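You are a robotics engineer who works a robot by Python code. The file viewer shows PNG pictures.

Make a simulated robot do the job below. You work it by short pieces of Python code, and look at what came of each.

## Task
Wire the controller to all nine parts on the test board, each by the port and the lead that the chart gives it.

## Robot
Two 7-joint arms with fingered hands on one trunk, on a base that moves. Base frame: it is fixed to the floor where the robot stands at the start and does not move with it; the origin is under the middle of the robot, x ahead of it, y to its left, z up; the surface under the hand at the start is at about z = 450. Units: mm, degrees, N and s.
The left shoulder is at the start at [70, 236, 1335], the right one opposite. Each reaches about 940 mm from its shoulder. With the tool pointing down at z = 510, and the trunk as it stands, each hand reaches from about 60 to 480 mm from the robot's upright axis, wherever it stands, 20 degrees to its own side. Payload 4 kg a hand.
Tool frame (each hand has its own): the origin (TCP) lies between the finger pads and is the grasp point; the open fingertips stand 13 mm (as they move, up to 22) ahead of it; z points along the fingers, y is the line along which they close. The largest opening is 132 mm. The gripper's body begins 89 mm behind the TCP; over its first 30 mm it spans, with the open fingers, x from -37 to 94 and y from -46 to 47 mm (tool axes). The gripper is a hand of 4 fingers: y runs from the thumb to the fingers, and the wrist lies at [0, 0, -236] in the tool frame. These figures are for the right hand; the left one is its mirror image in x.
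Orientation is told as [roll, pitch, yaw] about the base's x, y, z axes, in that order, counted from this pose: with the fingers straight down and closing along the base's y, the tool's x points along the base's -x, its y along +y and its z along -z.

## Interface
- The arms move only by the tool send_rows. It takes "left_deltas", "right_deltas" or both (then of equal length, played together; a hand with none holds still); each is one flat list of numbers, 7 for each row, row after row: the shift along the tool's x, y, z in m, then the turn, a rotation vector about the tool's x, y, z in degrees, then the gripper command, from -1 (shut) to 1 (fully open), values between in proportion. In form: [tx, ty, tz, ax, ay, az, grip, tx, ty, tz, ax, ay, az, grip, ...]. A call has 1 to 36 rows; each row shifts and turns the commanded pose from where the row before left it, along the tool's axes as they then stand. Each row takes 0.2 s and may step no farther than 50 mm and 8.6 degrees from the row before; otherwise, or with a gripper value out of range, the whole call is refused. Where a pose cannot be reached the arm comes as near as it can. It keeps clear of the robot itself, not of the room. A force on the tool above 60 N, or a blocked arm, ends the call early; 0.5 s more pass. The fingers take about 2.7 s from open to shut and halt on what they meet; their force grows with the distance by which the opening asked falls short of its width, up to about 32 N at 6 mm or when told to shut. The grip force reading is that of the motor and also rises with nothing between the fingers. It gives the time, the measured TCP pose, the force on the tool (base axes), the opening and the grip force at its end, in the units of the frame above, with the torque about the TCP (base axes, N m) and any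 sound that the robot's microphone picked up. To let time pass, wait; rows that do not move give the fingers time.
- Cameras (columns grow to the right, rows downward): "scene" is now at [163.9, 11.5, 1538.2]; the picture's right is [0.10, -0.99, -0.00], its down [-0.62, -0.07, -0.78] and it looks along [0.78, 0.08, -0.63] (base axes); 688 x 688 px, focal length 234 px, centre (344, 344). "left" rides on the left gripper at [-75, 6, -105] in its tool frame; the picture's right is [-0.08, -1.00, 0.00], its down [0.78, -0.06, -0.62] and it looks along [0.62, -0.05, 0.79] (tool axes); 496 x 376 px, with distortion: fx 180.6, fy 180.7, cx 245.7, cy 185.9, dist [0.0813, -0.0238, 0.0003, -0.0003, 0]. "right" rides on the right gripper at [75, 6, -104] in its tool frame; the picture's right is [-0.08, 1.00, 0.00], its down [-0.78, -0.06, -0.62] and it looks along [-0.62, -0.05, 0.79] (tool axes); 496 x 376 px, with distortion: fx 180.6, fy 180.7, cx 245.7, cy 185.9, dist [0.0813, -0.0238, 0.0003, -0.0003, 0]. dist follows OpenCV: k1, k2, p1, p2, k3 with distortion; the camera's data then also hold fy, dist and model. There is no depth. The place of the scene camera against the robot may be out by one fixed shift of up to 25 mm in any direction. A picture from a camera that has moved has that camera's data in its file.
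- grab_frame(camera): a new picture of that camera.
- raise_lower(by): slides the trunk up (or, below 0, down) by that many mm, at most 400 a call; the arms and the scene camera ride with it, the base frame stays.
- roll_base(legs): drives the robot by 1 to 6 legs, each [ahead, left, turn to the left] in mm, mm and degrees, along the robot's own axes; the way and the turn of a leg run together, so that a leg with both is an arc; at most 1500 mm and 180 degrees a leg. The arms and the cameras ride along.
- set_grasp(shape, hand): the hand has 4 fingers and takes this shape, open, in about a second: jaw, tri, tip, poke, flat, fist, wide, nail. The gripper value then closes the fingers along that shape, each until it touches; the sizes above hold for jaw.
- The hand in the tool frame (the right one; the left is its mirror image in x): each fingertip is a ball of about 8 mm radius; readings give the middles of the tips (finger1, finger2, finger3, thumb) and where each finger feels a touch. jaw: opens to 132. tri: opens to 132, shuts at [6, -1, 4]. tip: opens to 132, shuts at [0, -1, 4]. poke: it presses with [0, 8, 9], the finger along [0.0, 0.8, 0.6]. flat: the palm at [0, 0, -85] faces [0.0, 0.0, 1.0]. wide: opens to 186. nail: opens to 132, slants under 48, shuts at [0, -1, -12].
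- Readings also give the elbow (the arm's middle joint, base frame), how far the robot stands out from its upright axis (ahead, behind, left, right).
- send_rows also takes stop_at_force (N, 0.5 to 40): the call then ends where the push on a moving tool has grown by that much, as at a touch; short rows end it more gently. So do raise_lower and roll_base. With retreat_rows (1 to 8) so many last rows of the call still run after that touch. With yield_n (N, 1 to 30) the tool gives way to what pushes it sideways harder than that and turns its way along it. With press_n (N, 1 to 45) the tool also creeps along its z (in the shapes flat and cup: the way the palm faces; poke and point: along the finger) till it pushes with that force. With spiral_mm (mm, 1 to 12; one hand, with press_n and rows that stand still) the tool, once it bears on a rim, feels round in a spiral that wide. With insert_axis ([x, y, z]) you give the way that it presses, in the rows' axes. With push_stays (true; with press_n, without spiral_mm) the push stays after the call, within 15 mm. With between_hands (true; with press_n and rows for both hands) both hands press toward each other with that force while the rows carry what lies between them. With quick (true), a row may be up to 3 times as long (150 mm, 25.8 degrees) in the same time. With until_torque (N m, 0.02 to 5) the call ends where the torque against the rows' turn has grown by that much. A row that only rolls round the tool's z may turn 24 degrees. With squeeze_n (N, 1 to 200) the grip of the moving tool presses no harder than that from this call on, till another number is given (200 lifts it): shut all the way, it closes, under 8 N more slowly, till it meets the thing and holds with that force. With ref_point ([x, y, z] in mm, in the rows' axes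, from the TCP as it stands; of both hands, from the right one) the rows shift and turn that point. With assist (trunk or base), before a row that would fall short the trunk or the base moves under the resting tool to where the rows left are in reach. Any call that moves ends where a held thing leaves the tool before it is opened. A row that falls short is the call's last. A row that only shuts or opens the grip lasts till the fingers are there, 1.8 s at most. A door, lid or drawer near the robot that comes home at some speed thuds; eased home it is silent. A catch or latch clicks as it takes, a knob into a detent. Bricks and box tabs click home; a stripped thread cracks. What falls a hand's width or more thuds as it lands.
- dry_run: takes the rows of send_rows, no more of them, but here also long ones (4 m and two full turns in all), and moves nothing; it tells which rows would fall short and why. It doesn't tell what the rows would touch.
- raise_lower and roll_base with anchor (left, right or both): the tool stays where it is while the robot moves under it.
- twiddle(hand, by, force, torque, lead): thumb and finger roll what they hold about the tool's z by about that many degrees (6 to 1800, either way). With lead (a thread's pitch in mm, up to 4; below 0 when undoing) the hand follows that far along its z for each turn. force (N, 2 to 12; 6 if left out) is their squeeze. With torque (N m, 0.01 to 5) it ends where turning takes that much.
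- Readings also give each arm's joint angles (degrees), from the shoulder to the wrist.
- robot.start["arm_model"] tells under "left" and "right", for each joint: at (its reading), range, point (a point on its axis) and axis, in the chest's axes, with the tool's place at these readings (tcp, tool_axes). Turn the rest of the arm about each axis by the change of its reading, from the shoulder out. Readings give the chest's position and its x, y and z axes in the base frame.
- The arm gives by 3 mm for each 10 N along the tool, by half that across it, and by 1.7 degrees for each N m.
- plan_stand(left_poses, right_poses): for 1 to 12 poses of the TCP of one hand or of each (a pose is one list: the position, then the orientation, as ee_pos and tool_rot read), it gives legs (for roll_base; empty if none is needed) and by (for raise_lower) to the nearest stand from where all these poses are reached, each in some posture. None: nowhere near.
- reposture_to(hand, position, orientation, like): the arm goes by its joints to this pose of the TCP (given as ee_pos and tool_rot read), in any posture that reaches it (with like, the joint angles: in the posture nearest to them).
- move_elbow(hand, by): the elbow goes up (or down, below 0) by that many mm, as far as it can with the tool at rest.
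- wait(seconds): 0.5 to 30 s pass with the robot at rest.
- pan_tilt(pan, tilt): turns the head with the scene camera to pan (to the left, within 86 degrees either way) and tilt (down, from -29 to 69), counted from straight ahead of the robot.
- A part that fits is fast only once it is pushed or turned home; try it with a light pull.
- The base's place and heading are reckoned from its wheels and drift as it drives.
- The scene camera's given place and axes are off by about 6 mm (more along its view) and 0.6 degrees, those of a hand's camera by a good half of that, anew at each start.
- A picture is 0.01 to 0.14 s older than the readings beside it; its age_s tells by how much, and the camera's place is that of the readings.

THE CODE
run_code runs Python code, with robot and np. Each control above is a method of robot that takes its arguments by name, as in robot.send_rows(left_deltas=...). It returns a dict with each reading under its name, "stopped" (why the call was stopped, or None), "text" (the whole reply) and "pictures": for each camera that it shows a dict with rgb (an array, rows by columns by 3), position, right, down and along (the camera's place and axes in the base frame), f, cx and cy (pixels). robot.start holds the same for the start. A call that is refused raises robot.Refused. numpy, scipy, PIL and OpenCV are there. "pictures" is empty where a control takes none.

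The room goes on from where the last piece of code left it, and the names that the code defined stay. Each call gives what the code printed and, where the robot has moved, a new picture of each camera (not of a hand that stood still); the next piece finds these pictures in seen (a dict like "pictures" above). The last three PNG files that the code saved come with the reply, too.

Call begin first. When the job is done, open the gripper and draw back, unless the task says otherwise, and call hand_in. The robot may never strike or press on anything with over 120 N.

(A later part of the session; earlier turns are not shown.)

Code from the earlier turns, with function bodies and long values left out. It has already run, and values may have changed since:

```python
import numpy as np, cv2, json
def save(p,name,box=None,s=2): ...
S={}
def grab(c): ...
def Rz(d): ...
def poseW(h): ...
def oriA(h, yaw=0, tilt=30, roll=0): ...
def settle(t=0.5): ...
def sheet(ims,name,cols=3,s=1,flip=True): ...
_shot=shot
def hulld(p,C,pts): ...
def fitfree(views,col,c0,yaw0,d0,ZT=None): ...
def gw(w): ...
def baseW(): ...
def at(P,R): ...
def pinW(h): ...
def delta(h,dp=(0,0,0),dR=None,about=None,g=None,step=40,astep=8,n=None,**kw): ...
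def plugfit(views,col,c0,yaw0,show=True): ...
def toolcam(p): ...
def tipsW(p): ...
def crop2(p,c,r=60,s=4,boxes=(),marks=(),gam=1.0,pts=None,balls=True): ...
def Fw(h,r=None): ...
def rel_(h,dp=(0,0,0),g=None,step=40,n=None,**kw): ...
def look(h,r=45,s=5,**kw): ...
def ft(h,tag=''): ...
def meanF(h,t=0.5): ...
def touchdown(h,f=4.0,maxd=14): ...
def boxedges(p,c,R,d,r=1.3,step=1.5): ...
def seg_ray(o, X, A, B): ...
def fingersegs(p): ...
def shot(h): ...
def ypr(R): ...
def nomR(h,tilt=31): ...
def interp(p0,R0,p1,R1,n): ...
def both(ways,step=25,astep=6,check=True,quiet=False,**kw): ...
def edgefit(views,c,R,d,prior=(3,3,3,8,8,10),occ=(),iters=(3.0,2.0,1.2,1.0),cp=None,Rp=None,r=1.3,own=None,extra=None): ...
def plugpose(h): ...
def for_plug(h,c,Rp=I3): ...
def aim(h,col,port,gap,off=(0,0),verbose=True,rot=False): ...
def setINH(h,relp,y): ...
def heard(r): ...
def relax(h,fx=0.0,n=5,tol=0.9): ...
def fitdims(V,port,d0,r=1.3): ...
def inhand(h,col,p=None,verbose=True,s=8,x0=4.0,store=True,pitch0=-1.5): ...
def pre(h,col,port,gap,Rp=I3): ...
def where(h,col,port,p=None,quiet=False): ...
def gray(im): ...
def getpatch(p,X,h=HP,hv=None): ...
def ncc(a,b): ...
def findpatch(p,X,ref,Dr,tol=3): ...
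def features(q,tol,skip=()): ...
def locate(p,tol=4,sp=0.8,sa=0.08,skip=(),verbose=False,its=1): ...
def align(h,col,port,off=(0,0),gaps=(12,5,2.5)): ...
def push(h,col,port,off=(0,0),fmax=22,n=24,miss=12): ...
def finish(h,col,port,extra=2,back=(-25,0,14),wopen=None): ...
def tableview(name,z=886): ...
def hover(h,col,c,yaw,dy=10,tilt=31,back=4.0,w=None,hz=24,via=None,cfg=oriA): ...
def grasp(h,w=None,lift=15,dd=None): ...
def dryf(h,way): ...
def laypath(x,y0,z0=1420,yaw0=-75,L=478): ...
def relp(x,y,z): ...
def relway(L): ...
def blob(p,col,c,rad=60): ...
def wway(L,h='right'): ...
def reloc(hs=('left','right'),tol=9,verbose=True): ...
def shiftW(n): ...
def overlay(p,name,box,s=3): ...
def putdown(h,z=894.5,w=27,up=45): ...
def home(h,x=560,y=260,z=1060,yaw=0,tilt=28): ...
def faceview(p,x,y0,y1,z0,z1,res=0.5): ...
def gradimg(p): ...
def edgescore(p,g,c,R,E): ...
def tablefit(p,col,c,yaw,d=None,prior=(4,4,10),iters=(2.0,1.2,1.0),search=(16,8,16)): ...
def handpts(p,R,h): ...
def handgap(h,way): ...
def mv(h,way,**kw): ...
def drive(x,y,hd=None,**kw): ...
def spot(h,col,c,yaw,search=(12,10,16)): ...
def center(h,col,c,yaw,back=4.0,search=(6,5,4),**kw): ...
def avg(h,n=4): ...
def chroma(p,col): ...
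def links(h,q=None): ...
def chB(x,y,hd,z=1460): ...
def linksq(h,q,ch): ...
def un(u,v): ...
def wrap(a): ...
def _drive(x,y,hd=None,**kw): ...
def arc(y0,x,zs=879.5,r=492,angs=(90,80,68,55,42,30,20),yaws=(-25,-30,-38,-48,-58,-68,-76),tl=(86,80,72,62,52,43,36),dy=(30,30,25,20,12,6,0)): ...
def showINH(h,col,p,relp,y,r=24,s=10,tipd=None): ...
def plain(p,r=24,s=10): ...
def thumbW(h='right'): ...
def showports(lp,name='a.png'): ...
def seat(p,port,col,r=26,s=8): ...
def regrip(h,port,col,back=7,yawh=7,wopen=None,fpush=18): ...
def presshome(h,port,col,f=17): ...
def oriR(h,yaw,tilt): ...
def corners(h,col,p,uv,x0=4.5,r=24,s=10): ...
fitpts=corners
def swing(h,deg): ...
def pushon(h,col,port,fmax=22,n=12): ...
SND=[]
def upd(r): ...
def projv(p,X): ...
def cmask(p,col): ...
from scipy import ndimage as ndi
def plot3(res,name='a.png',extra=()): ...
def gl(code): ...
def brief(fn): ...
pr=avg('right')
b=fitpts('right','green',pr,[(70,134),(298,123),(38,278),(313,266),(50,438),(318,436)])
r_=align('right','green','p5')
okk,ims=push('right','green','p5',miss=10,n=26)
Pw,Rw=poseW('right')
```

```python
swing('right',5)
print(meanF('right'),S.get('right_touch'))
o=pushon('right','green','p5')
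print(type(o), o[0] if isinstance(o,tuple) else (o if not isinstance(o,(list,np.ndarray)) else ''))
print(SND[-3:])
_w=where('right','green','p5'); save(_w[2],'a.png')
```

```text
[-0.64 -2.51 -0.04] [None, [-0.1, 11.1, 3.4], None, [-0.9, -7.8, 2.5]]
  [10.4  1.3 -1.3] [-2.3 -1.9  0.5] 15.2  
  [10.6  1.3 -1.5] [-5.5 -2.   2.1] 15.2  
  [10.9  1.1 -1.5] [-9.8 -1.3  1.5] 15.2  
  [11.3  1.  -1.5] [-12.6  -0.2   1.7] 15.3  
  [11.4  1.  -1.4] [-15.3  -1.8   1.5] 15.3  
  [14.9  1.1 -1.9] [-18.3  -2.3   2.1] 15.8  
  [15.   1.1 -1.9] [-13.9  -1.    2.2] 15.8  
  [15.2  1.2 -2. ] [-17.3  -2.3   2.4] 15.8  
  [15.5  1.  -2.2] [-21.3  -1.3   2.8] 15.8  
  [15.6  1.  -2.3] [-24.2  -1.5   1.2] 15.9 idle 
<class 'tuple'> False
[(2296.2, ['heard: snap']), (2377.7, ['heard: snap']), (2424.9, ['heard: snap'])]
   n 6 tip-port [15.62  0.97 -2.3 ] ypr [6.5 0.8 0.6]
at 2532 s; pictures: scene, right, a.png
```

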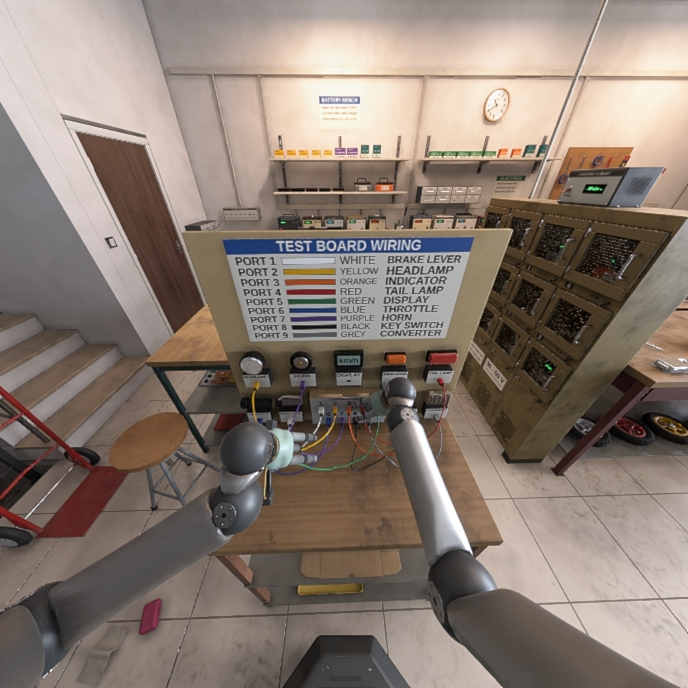

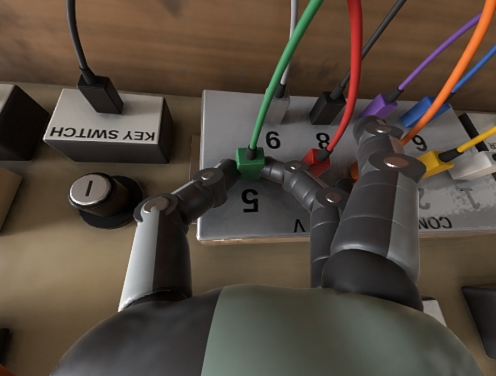

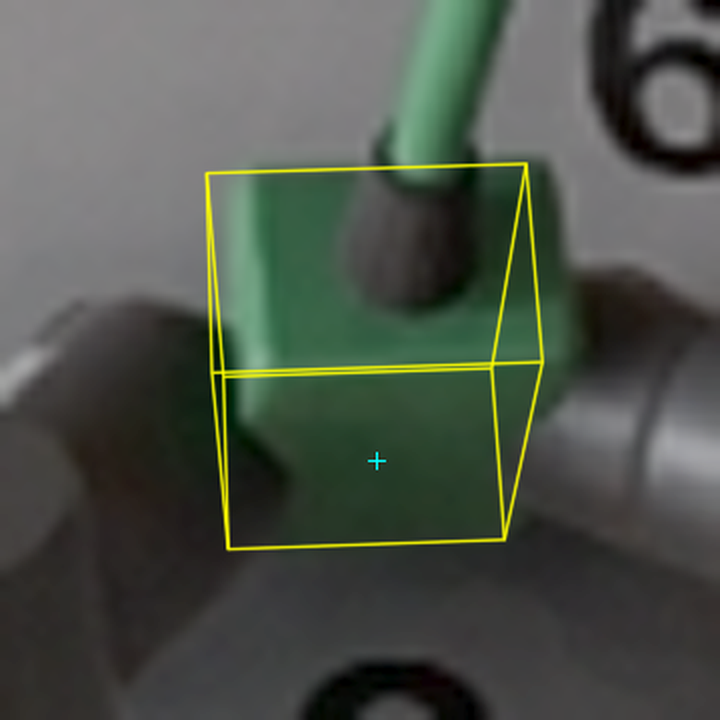

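```python
relax('right',fx=0.0)
def dep(h,col,port):
    return where(h,col,port,p=avg(h),quiet=True)[0]
print('free',dep('right','green','p5'),meanF('right'))
for i in range(6):
    rel_('right',[-0.6,0,0]); F=meanF('right')
    print(dep('right','green','p5'),F)
    if F[0]>5: break
relax('right',fx=0.0)
print('free',dep('right','green','p5'),meanF('right'),SND[-1])
brief(_shot); brief(grab)
```

```text
free [13.68  1.79 -0.04] [-0.09  1.59 -0.18]
[13.48  1.8  -0.24] [1.49 0.52 1.65]
[14.01 -0.48 -2.01] [4.44 0.57 2.33]
[13.92 -0.56 -1.88] [5.61 0.92 0.88]
free [14.6   2.33 -2.  ] [ 0.67 -0.6   0.65] (2424.9, ['heard: snap'])
shot robot grab_frame h ('camera',) 'pictures' h p W p q h 'scene' h '_ee_pos' + r upd r poseW h q 'tp' []= q 'tR' []= h, q 'h' []= ('position', 'right', 'down', 'along') q, k k q 'raw' []= q k
grab robot grab_frame c ('camera',) 'pictures' c
at 2546 s; pictures: scene
```

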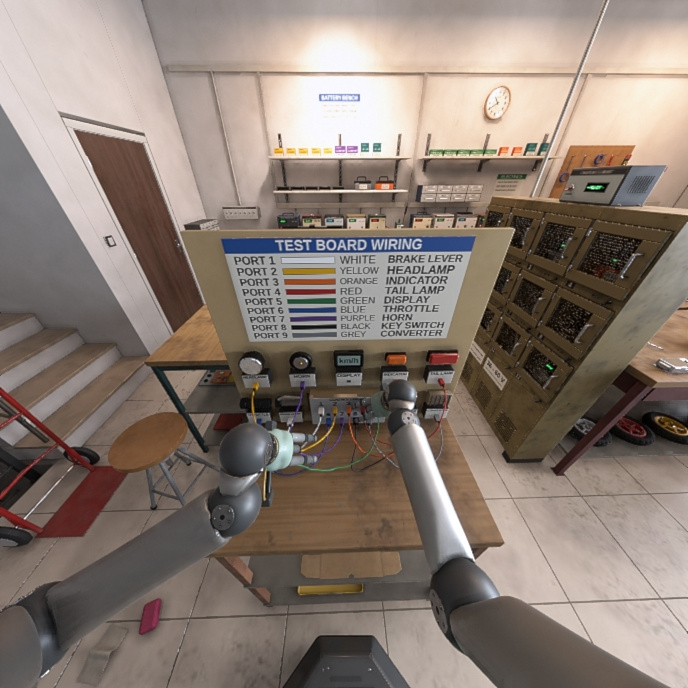

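```python
o=finish('right','green','p5',extra=2,back=(-20,0,14))
print(pinW('right'),Fw('right'))
lp=locate(avg('right'))
sheet([cv2.resize(o,(416,416)),seat(lp,'p5','green'),seat(lp,'p9','grey')],'a.png',cols=3)
```

```text
depth pushed 14.7 (-7.2 N), free 14.3, pulled 14.0 (3.7 N)
released p5 [ 0.  -0.4  0.6] 
[ 664.6  -101.46 1024.91] [ 0.01 -0.42  0.6 ]
at 2560 s; pictures: scene, right, a.png
```

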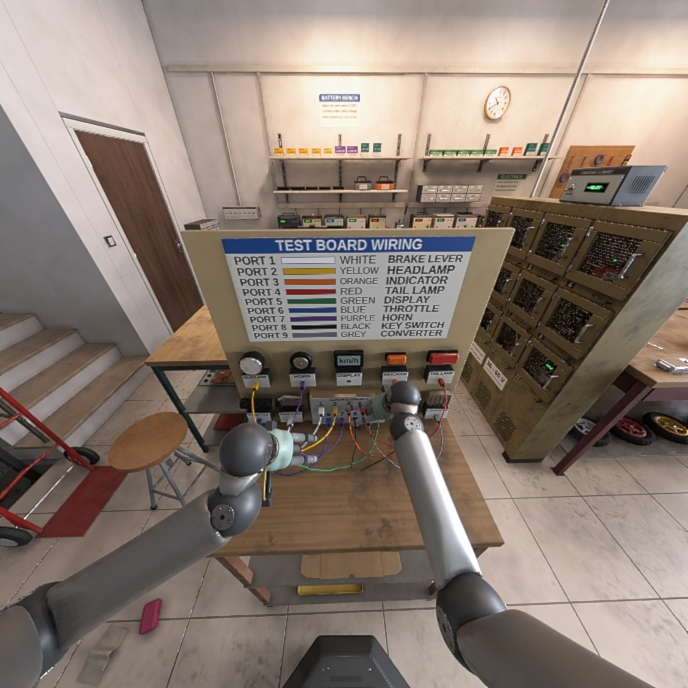

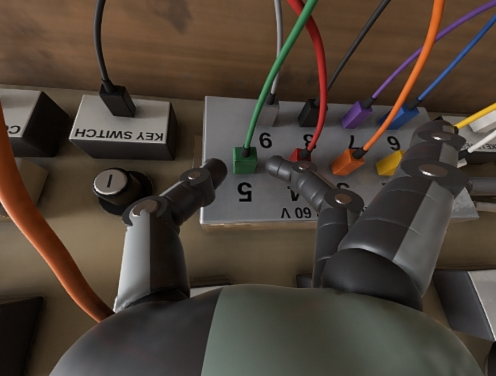

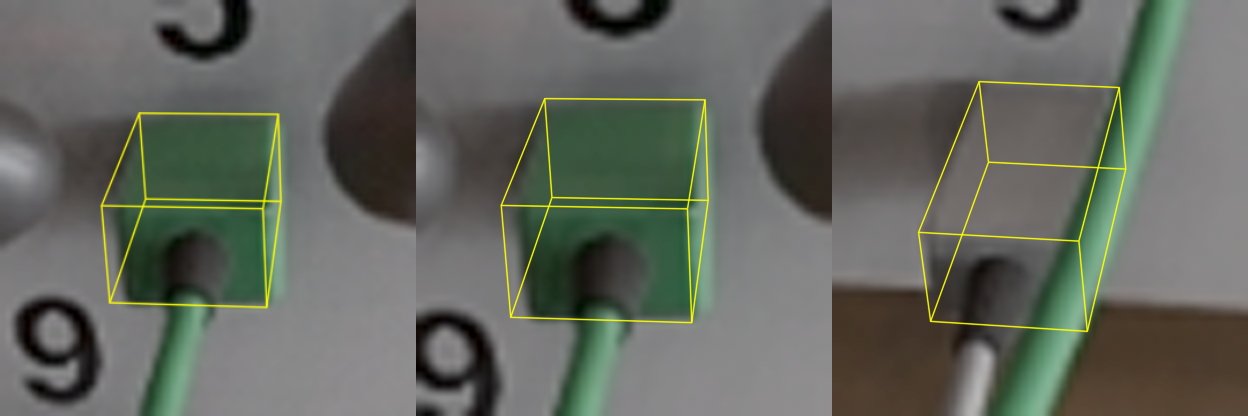

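```python
rel_('right',[-25,16,22],step=8); print(pinW('right'),Fw('right'))
rel_('right',[-50,5,50],step=12); print(pinW('right'),Fw('right'))
mv('right',at([540,-100,1125],oriA('right',0,31)))
mv('right',at([470,-140,1120],oriA('right',0,32)))
print(pinW('right'),Fw('right'),Fw('left'))
```

```text
[ 641.32  -85.04 1045.91] [-0.23  0.49  0.2 ]
[ 589.97  -79.92 1097.31] [ 0.12  0.85 -0.2 ]
[ 468.73 -140.6  1122.05] [ 0.65 -0.62  0.7 ] [-0.21  0.06 -0.2 ]
at 2566 s; pictures: scene, right
```

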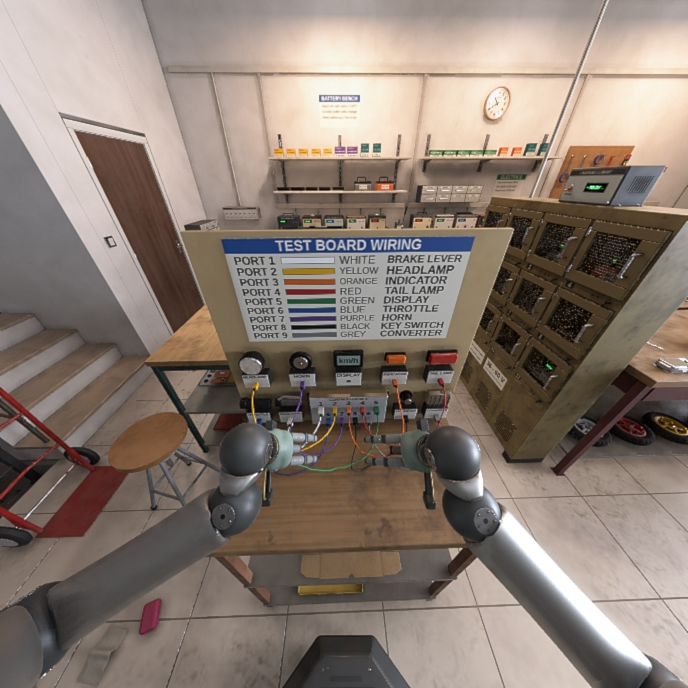

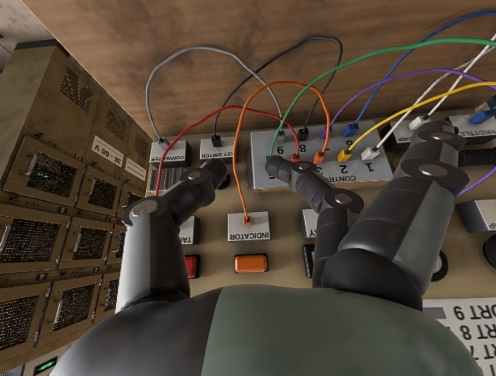

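```python
drive(-16,-130,0)
settle(); reloc()
print(baseW(),pinW('left'),pinW('right'))
mv('left',pre('left','green','disp',110,Rz(-1.5)))
mv('left',pre('left','green','disp',45,Rz(-1.5)))
print(pinW('left'),meanF('left'))
pl=avg('left')
a=fitpts('left','green',pl,[(128,126),(348,140),(116,248),(380,256),(122,414),(366,422)])
sheet([plain(pl),a],'a.png',cols=2)
```

```text
base (array([ -19.78, -129.46]), np.float64(-0.05565136928541392)) 
reloc 24 [-0.57 -1.96 -0.17] maxres 1.2 base (array([ -18.91, -129.4 ]), np.float64(0.11241872278475284))
(array([ -18.91, -129.4 ]), np.float64(0.11241872278475284)) [ 479.19   27.57 1114.9 ] [ 473.58 -286.99 1122.05]
[ 637.4     0.79 1129.08] [-0.04 -0.23 -0.4 ]
left [ 5.38 -0.81 -5.53  6.88  1.83  0.69] res 1.0
at 2572 s; pictures: scene, right, left, a.png
```

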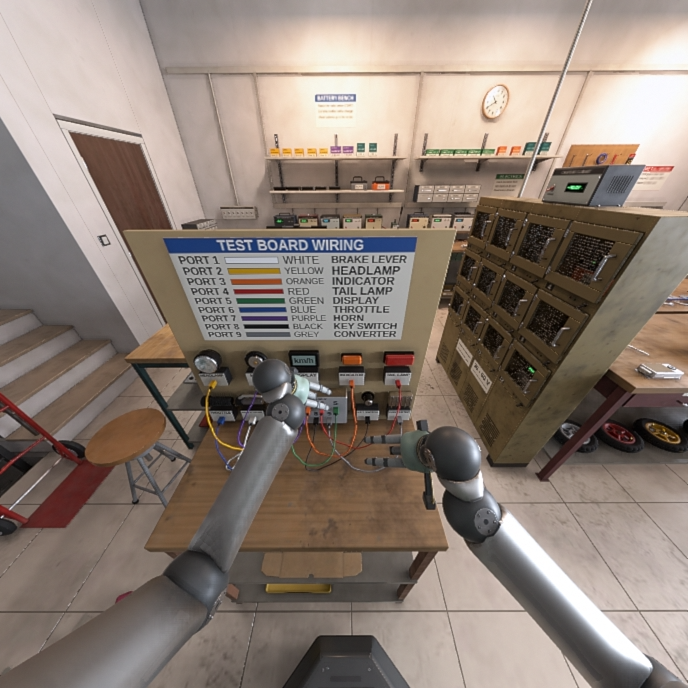

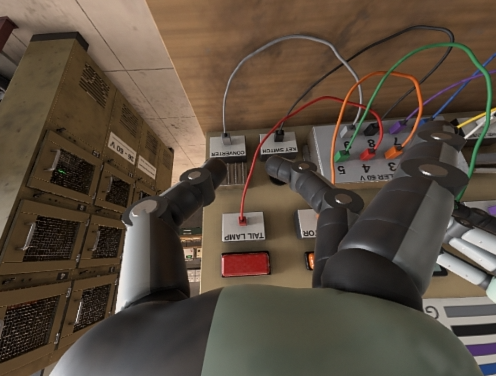

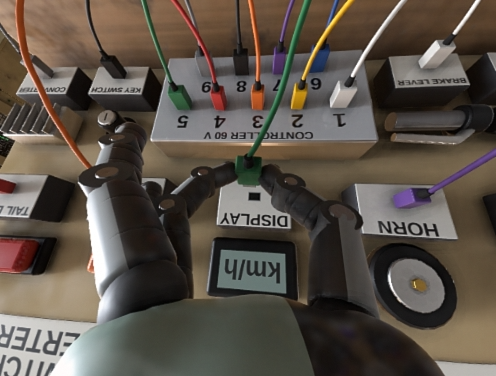

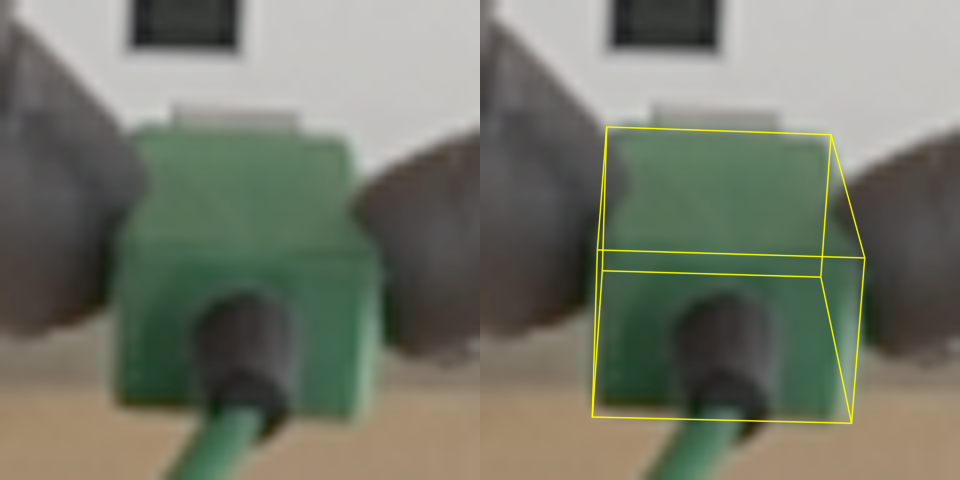

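```python
a=fitpts('left','green',pl,[(132,126),(351,138),(112,244),(381,256),(113,407),(367,421)])
mv('left',pre('left','green','disp',22,Rz(-1.5)),step=8)
r_=align('left','green','disp')
print(meanF('left'))
sheet([cv2.resize(a,(480,480)),cv2.resize(r_,(480,480))],'a.png',cols=2)
```

```text
left [ 4.95 -0.85 -5.16  5.79  2.17  0.98] res 0.49
aligned n 15 [-1.68 -0.04  0.05] [-1.4  0.2  0. ]
[ 0.36  0.12 -0.36]
at 2578 s; pictures: scene, left, a.png
```

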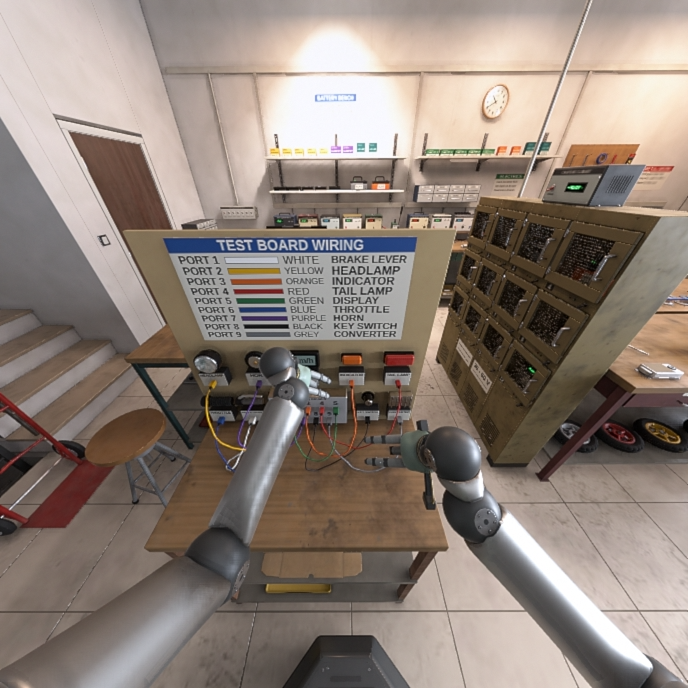

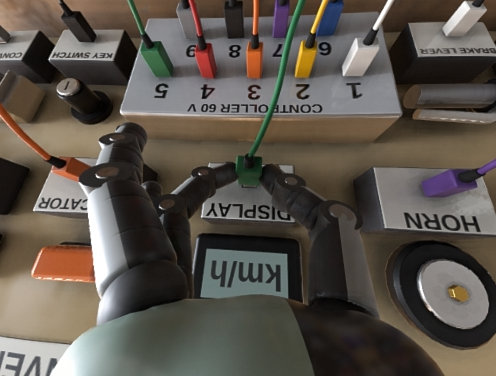

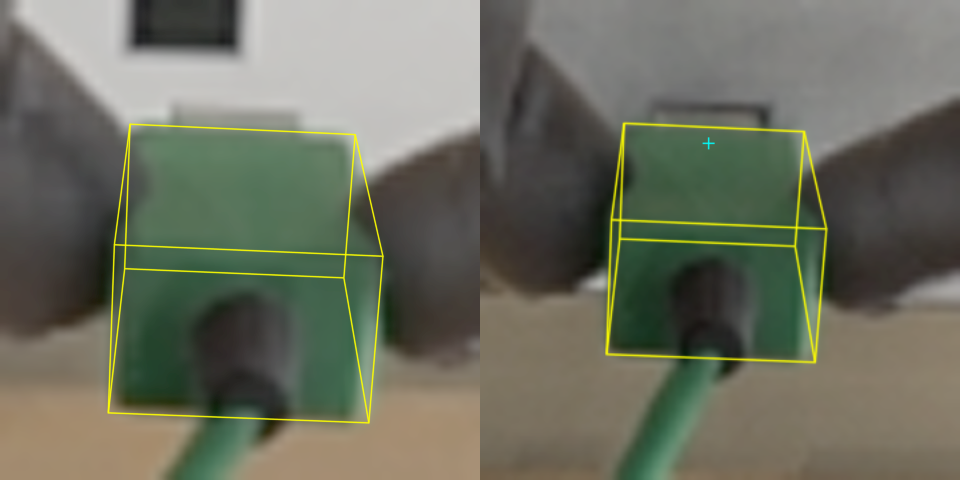

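```python
try:
    if '_gf0' not in globals():
        _gf0=robot.grab_frame
    def _gf(*a_,**k_):
        r=_gf0(*a_,**k_)
        hs=[l for l in r['text'].split('\n') if 'heard' in l]
        if hs: print('   >> (picture)',hs); SND.append(('pic',hs))
        return r
    robot.grab_frame=_gf
except Exception as e: print(e)
okk,ims=push('left','green','disp',miss=10,n=26)
print(okk)
sheet(list(ims),'a.png',cols=5)
```

```text
15 [ 0.4 -0.2  0.6] F [ 0.2  0.3 -0.1] 14  
  15 [1.5 0.  0.4] F [-0.5 -0.5 -0.4] 14  
  15 [2.4 0.1 0.4] F [-1.4 -0.8 -0.4] 22  
  14 [3.6 0.4 0.3] F [-2.4 -0.8 -0.6] 32  
  13 [3.9 0.4 0.4] F [-2.9 -0.7 -0.5] 32  
  12 [4.8 0.3 0.6] F [-5.4 -0.9 -0.1] 32  
  13 [7.  0.3 0.1] F [-4.6 -1.3 -0.8] 32  
  13 [ 7.6  0.2 -0.2] F [-6.5 -0.4  0.2] 31  
  12 [8.1 0.3 0. ] F [-8.3 -0.6 -0.4] 32  
  12 [8.6 0.3 0.1] F [-11.1  -0.9  -0.4] 32  
  13 [8.9 0.3 0.1] F [-11.6  -0.5  -0.7] 32  
  12 [9.7 0.2 0.2] F [-15.   -0.1  -1.1] 32  
   >> 2591.4 ['heard: snap']
  14 [13.5 -0.1 -0.4] F [-11.   -0.1  -0.5] 32  ['heard: snap']
  14 [13.6 -0.1 -0.3] F [-11.6   0.1  -1.2] 32  
True
at 2593 s; pictures: scene, left, a.png
```

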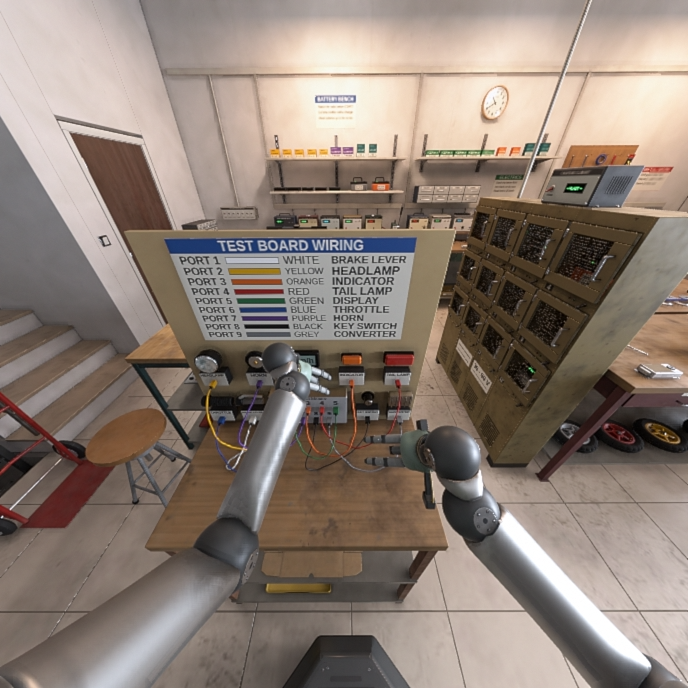

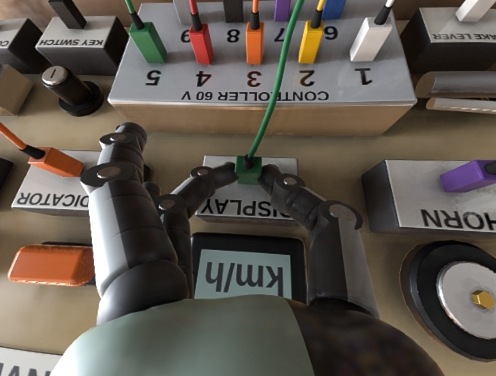

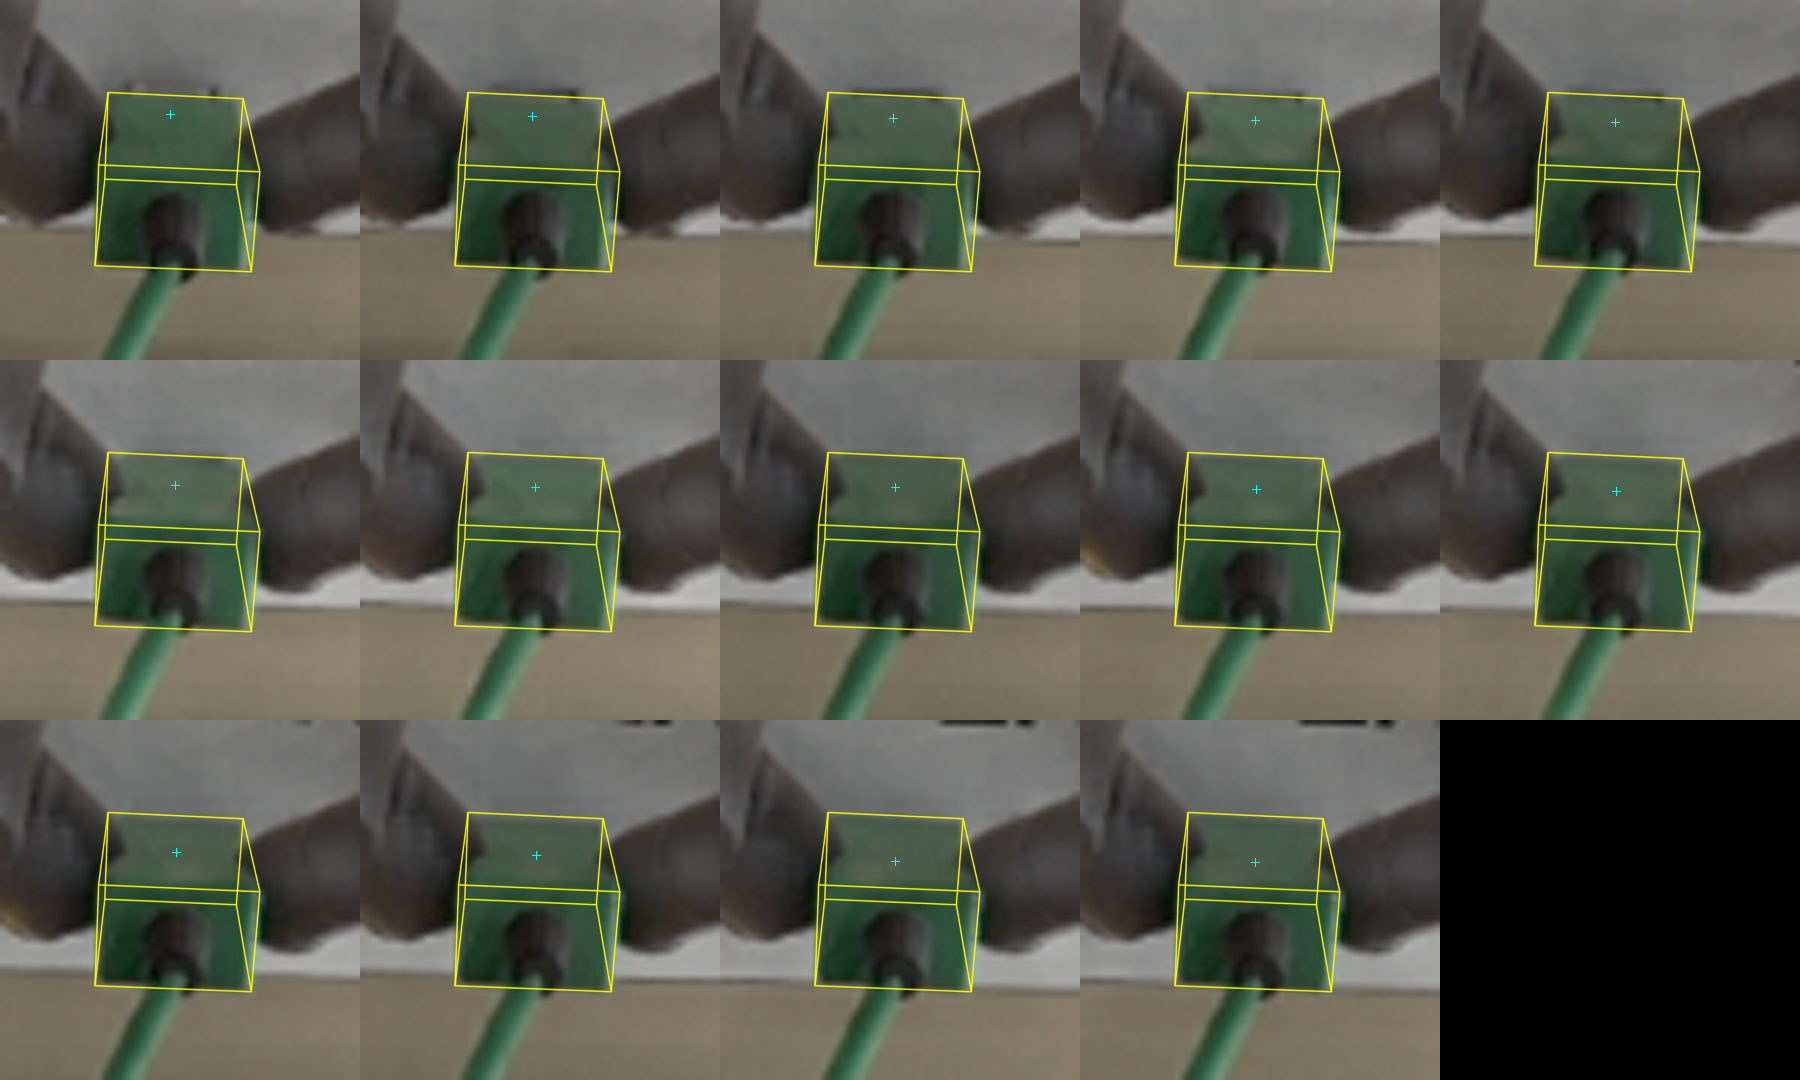

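```python
o=finish('left','green','disp',extra=3)
save(o,'b.png')
print(pinW('left'),Fw('left'))
lp=locate(avg('left',6))
sheet([seat(lp,p_,c_) for p_,c_ in [('p1','white'),('p2','yellow'),('p3','orange'),('p4','red'),('p5','green'),('horn','purple')]],'a.png',cols=3)
```

```text
depth pushed 14.5 (-19.1 N), free 13.3, pulled 12.9 (2.6 N)
released disp [-0.1 -0.2 -0.3] 
[ 669.19    1.81 1142.68] [-0.06 -0.21 -0.3 ]
at 2605 s; pictures: scene, left, b.png, a.png
```

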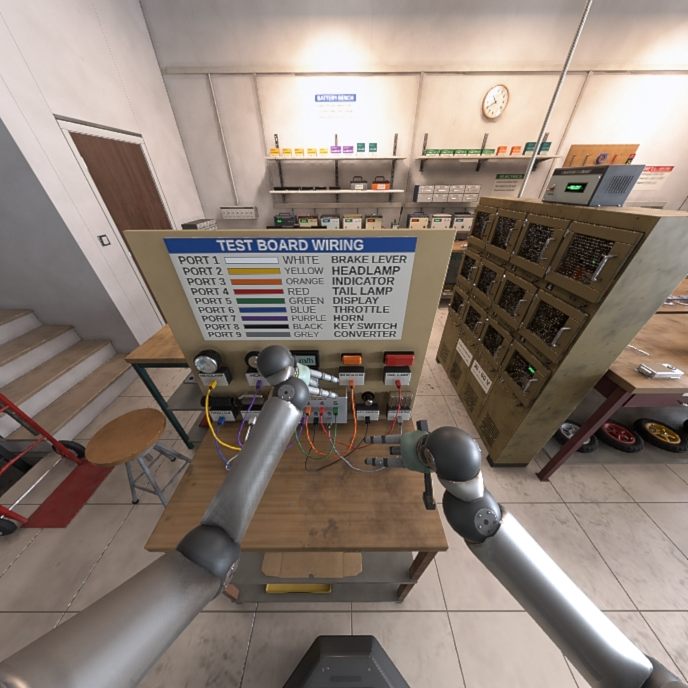

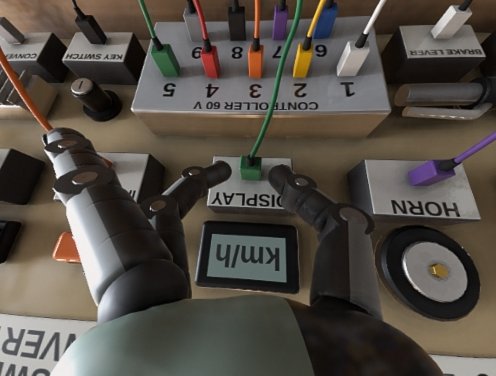

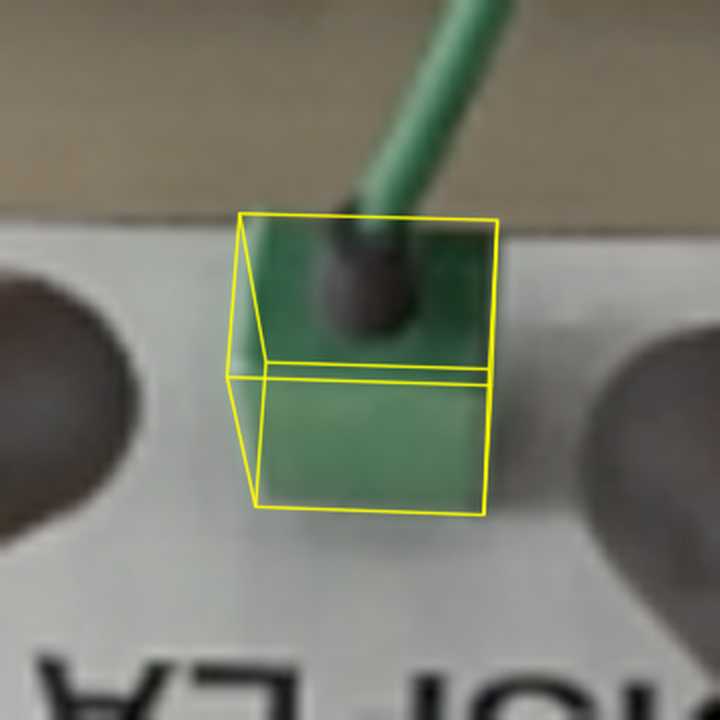

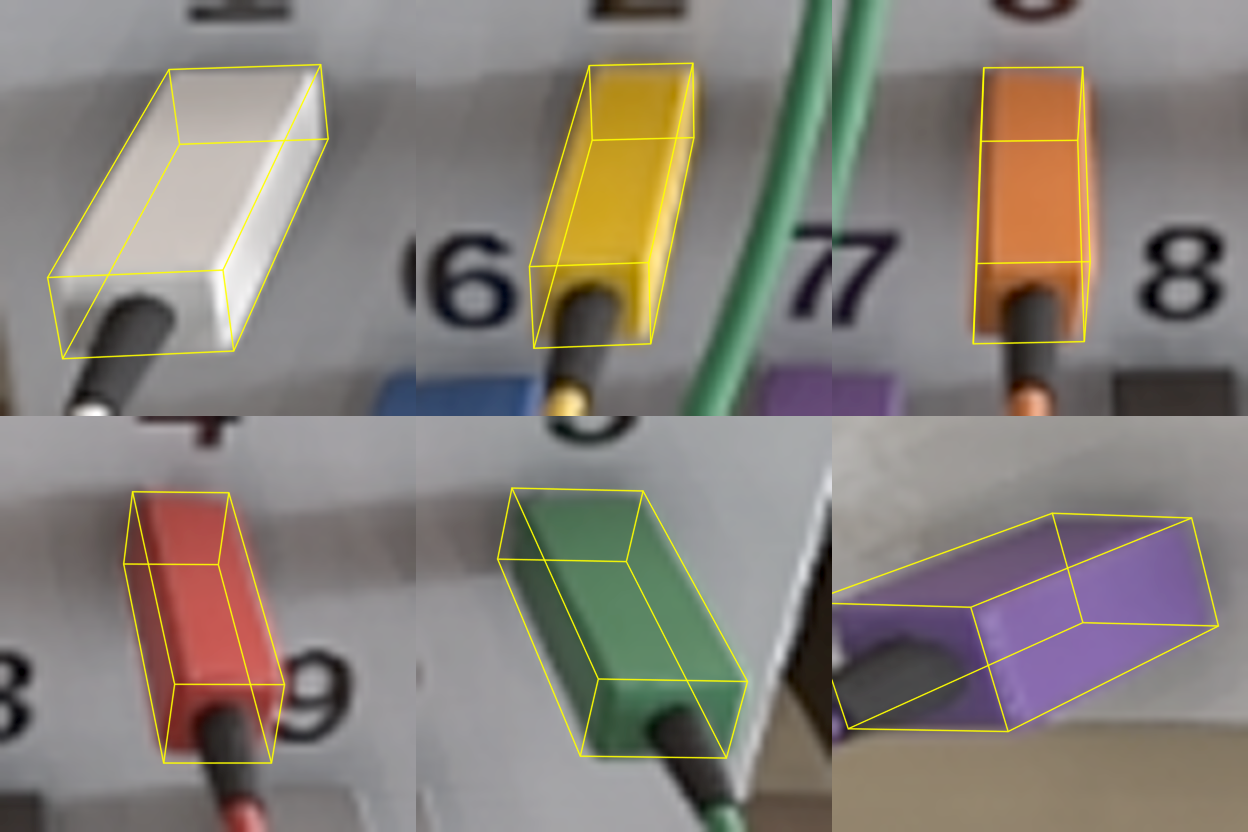

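```python
rel_('left',[-30,0,15],step=10)
settle()
lp=locate(avg('left',8))
sheet([seat(lp,p_,c_) for p_,c_ in [('p6','blue'),('p7','purple'),('p8','black'),('p9','grey'),('brake','white'),('key','black'),('conv','grey'),('disp','green')]],'a.png',cols=4)
print(pinW('left'))
```

```text
[ 638.2     4.35 1155.98]
at 2607 s; pictures: scene, left, a.png
```

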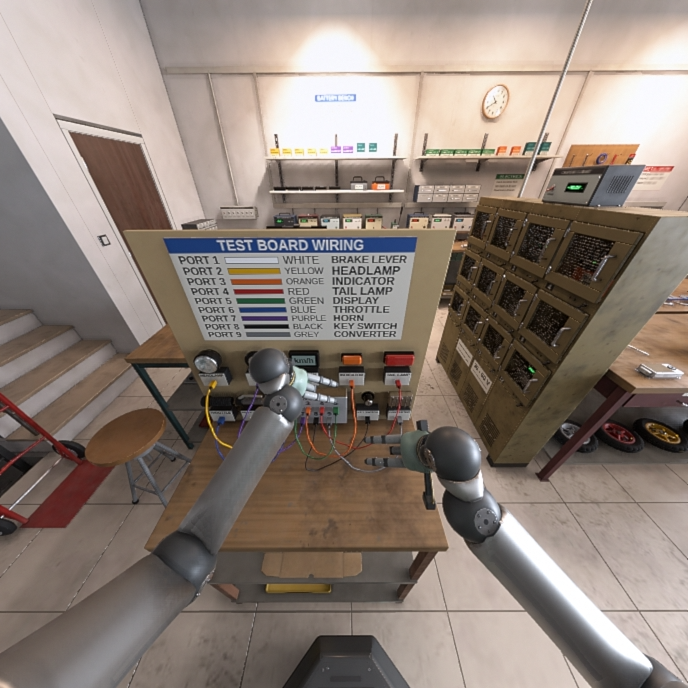

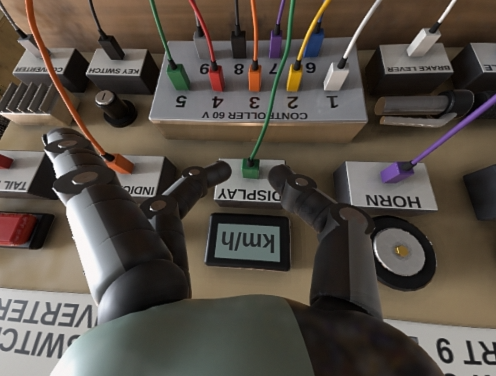

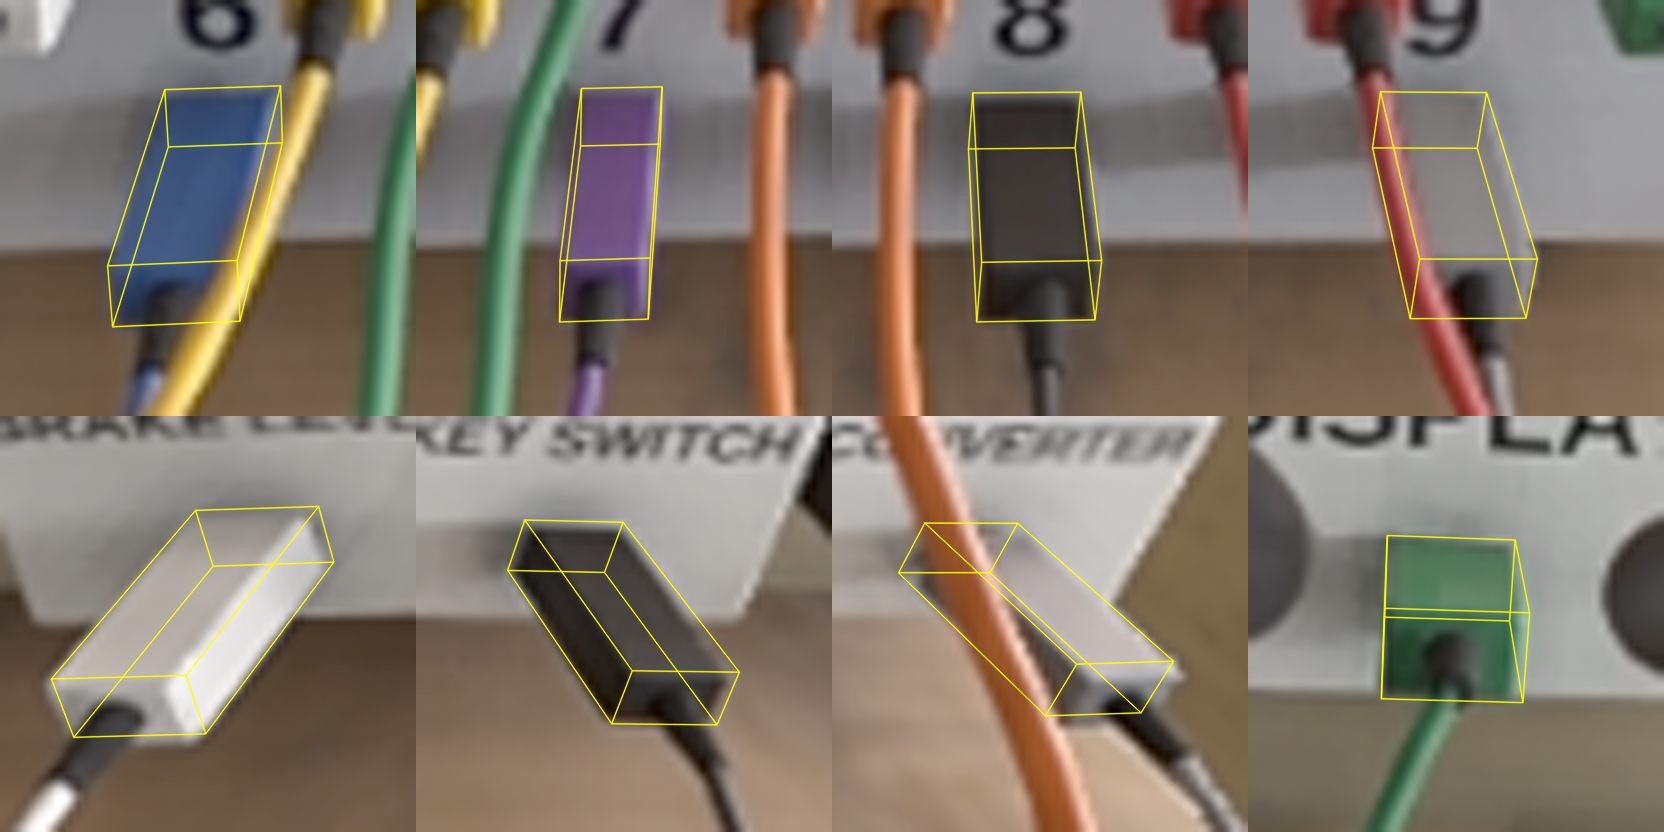

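```python
VW=[]
def grabv(hs=('left','right')):
    settle()
    for h in hs:
        p=avg(h,2)
        try: p=locate(p)
        except Exception as e: print('noloc',h)
        VW.append(p)
grabv()
mv('left',at([600,5,1195],oriA('left',0,36)))
mv('right',at([500,-290,1170],oriA('right',0,38)))
mv('right',at([580,-300,1200],oriA('right',0,36)))
grabv()
mv('right',at([580,-400,1200],oriA('right',0,36)))
grabv(('right',))
VW.append(shot('scene'))
print(len(VW),[p.get('n') for p in VW])
lp=VW[-2]
sheet([seat(VW[3],'conv','grey'),seat(VW[3],'key','black'),seat(VW[3],'tail','red'),seat(VW[3],'ind','orange'),seat(lp,'conv','grey'),seat(lp,'key','black'),seat(lp,'tail','red')],'a.png',cols=4)
```

```text
6 [18, 12, 29, 12, 8, None]
at 2614 s; pictures: scene, right, left, a.png
```

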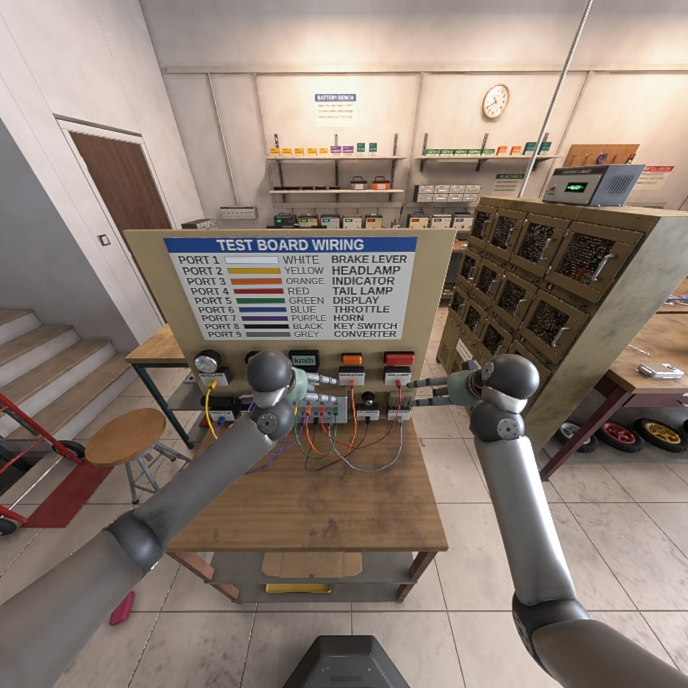

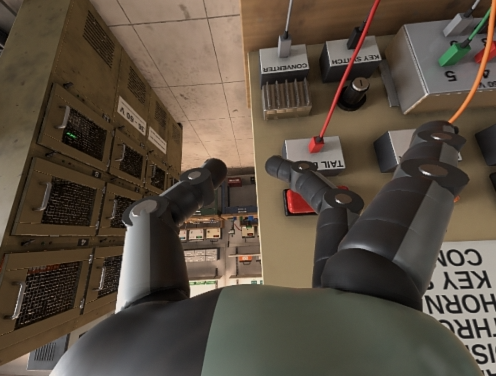

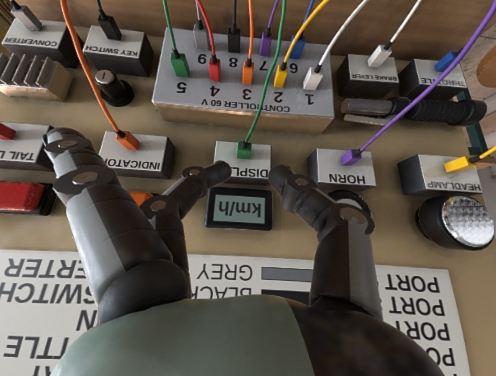

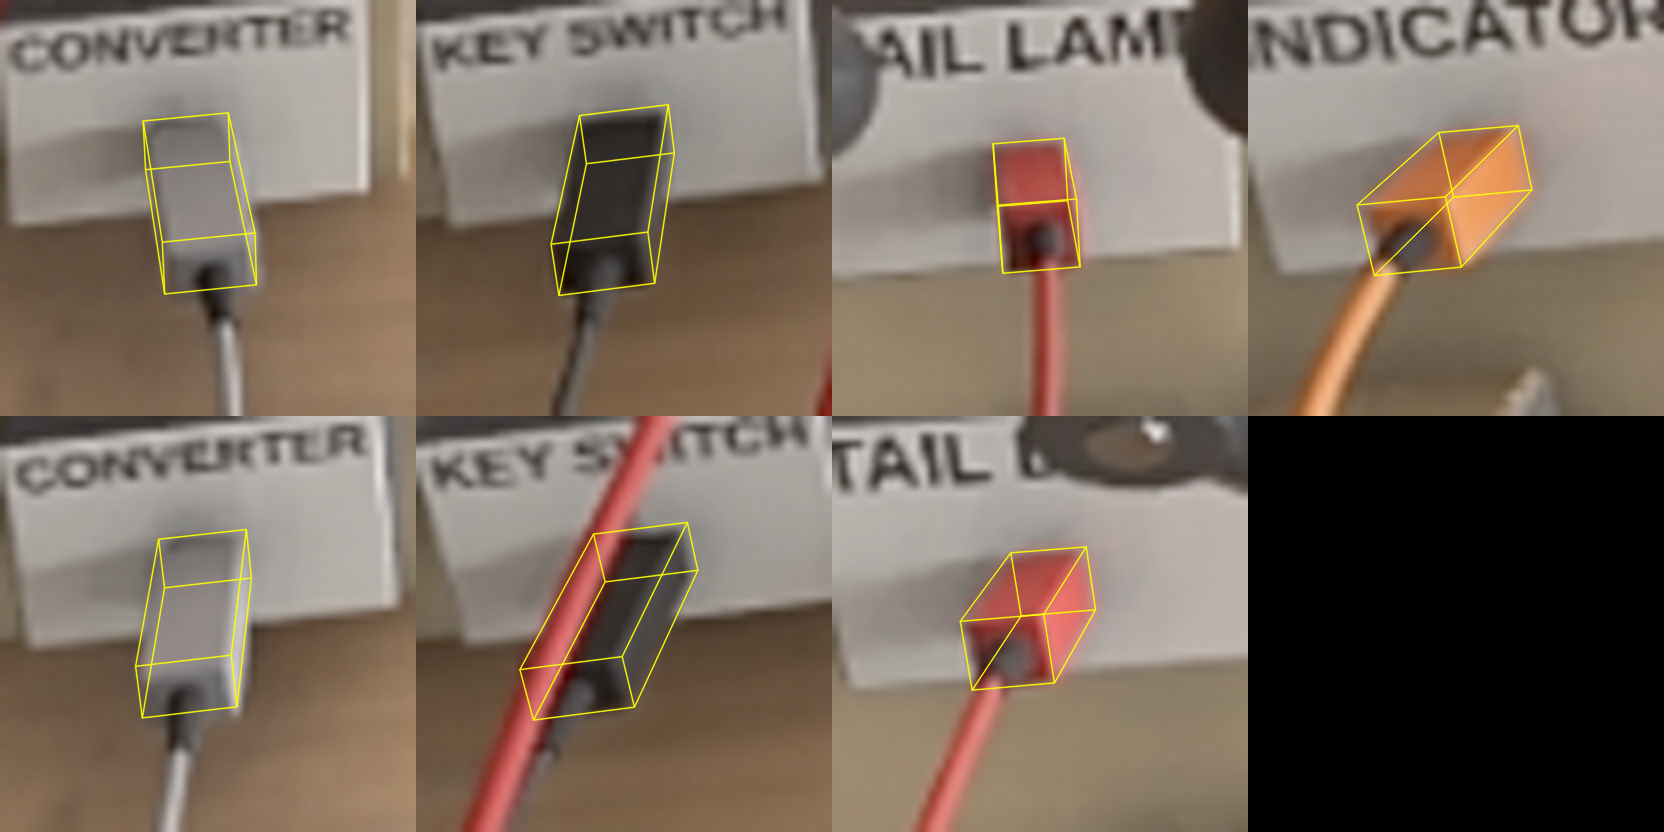

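```python
def cmask(p,col):
    r,g,b=[p['rgb'][...,i].astype(float) for i in range(3)]
    if col=='orange': return (r>1.5*g)&(g>1.35*b)&(r>120)&(r<2.9*g)
    if col=='red': return (r>1.6*g)&(g<1.25*b)&(r>80)
    if col=='yellow': return (r>1.9*b)&(g>1.55*b)&(g>0.72*r)&(r>140)
    if col=='purple': return (b>1.25*g)&(r>1.08*g)&(b>60)
    if col=='green': return (g>1.15*r)&(g>1.05*b)
def carve(VW,col,xr,yr,zr,k,st=3.,tol=1.0):
    GG=np.stack(np.meshgrid(np.arange(*xr,st),np.arange(*yr,st),np.arange(*zr,st),indexing='ij'),-1).reshape(-1,3)
    v=np.zeros(len(GG))
    for p in VW:
        D_=ndi.distance_transform_edt(~cmask(p,col));uv_=projv(p,GG)
        d_=ndi.map_coordinates(D_,[uv_[:,1],uv_[:,0]],order=1,mode='constant',cval=99)
        v+=d_<(tol if p.get('h')!='scene' and p['f']<200 else 2.5)
    return GG[v>=k]
Qr=carve(VW,'red',(500,690),(-340,-40),(920,1150),4)
print(len(Qr))
R_=at([690,-329,948],oriA('right',0,31))
plot3({'red':Qr,'b':np.array(handpts(R_[0],R_[1],'right'))})
for z in range(960,1130,20):
    s_=Qr[(abs(Qr[:,2]-z)<3)&(Qr[:,1]<-150)]
    if len(s_): print(z,np.median(s_,0),len(s_))
print(np.array(handpts(R_[0],R_[1],'right')).round(0))
```

```text
697
1040 [ 590. -271. 1040.] 5
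1060 [ 599. -277. 1061.] 15
1080 [ 608. -286. 1079.] 9
1100 [ 629. -295. 1100.] 9
1120 [ 671. -301. 1118.] 37
[[ 690. -328.  948.]
 [ 663. -228.  948.]
 [ 702. -228.  972.]
 [ 642. -258.  983.]
 [ 682. -258. 1006.]
 [ 665. -378.  990.]
 [ 615. -288. 1025.]
 [ 658. -288. 1050.]
 [ 615. -363. 1025.]
 [ 658. -363. 1050.]
 [ 569. -322. 1004.]
 [ 605. -328. 1089.]
 [ 566. -328. 1154.]]
at 2614 s; pictures: a.png
```

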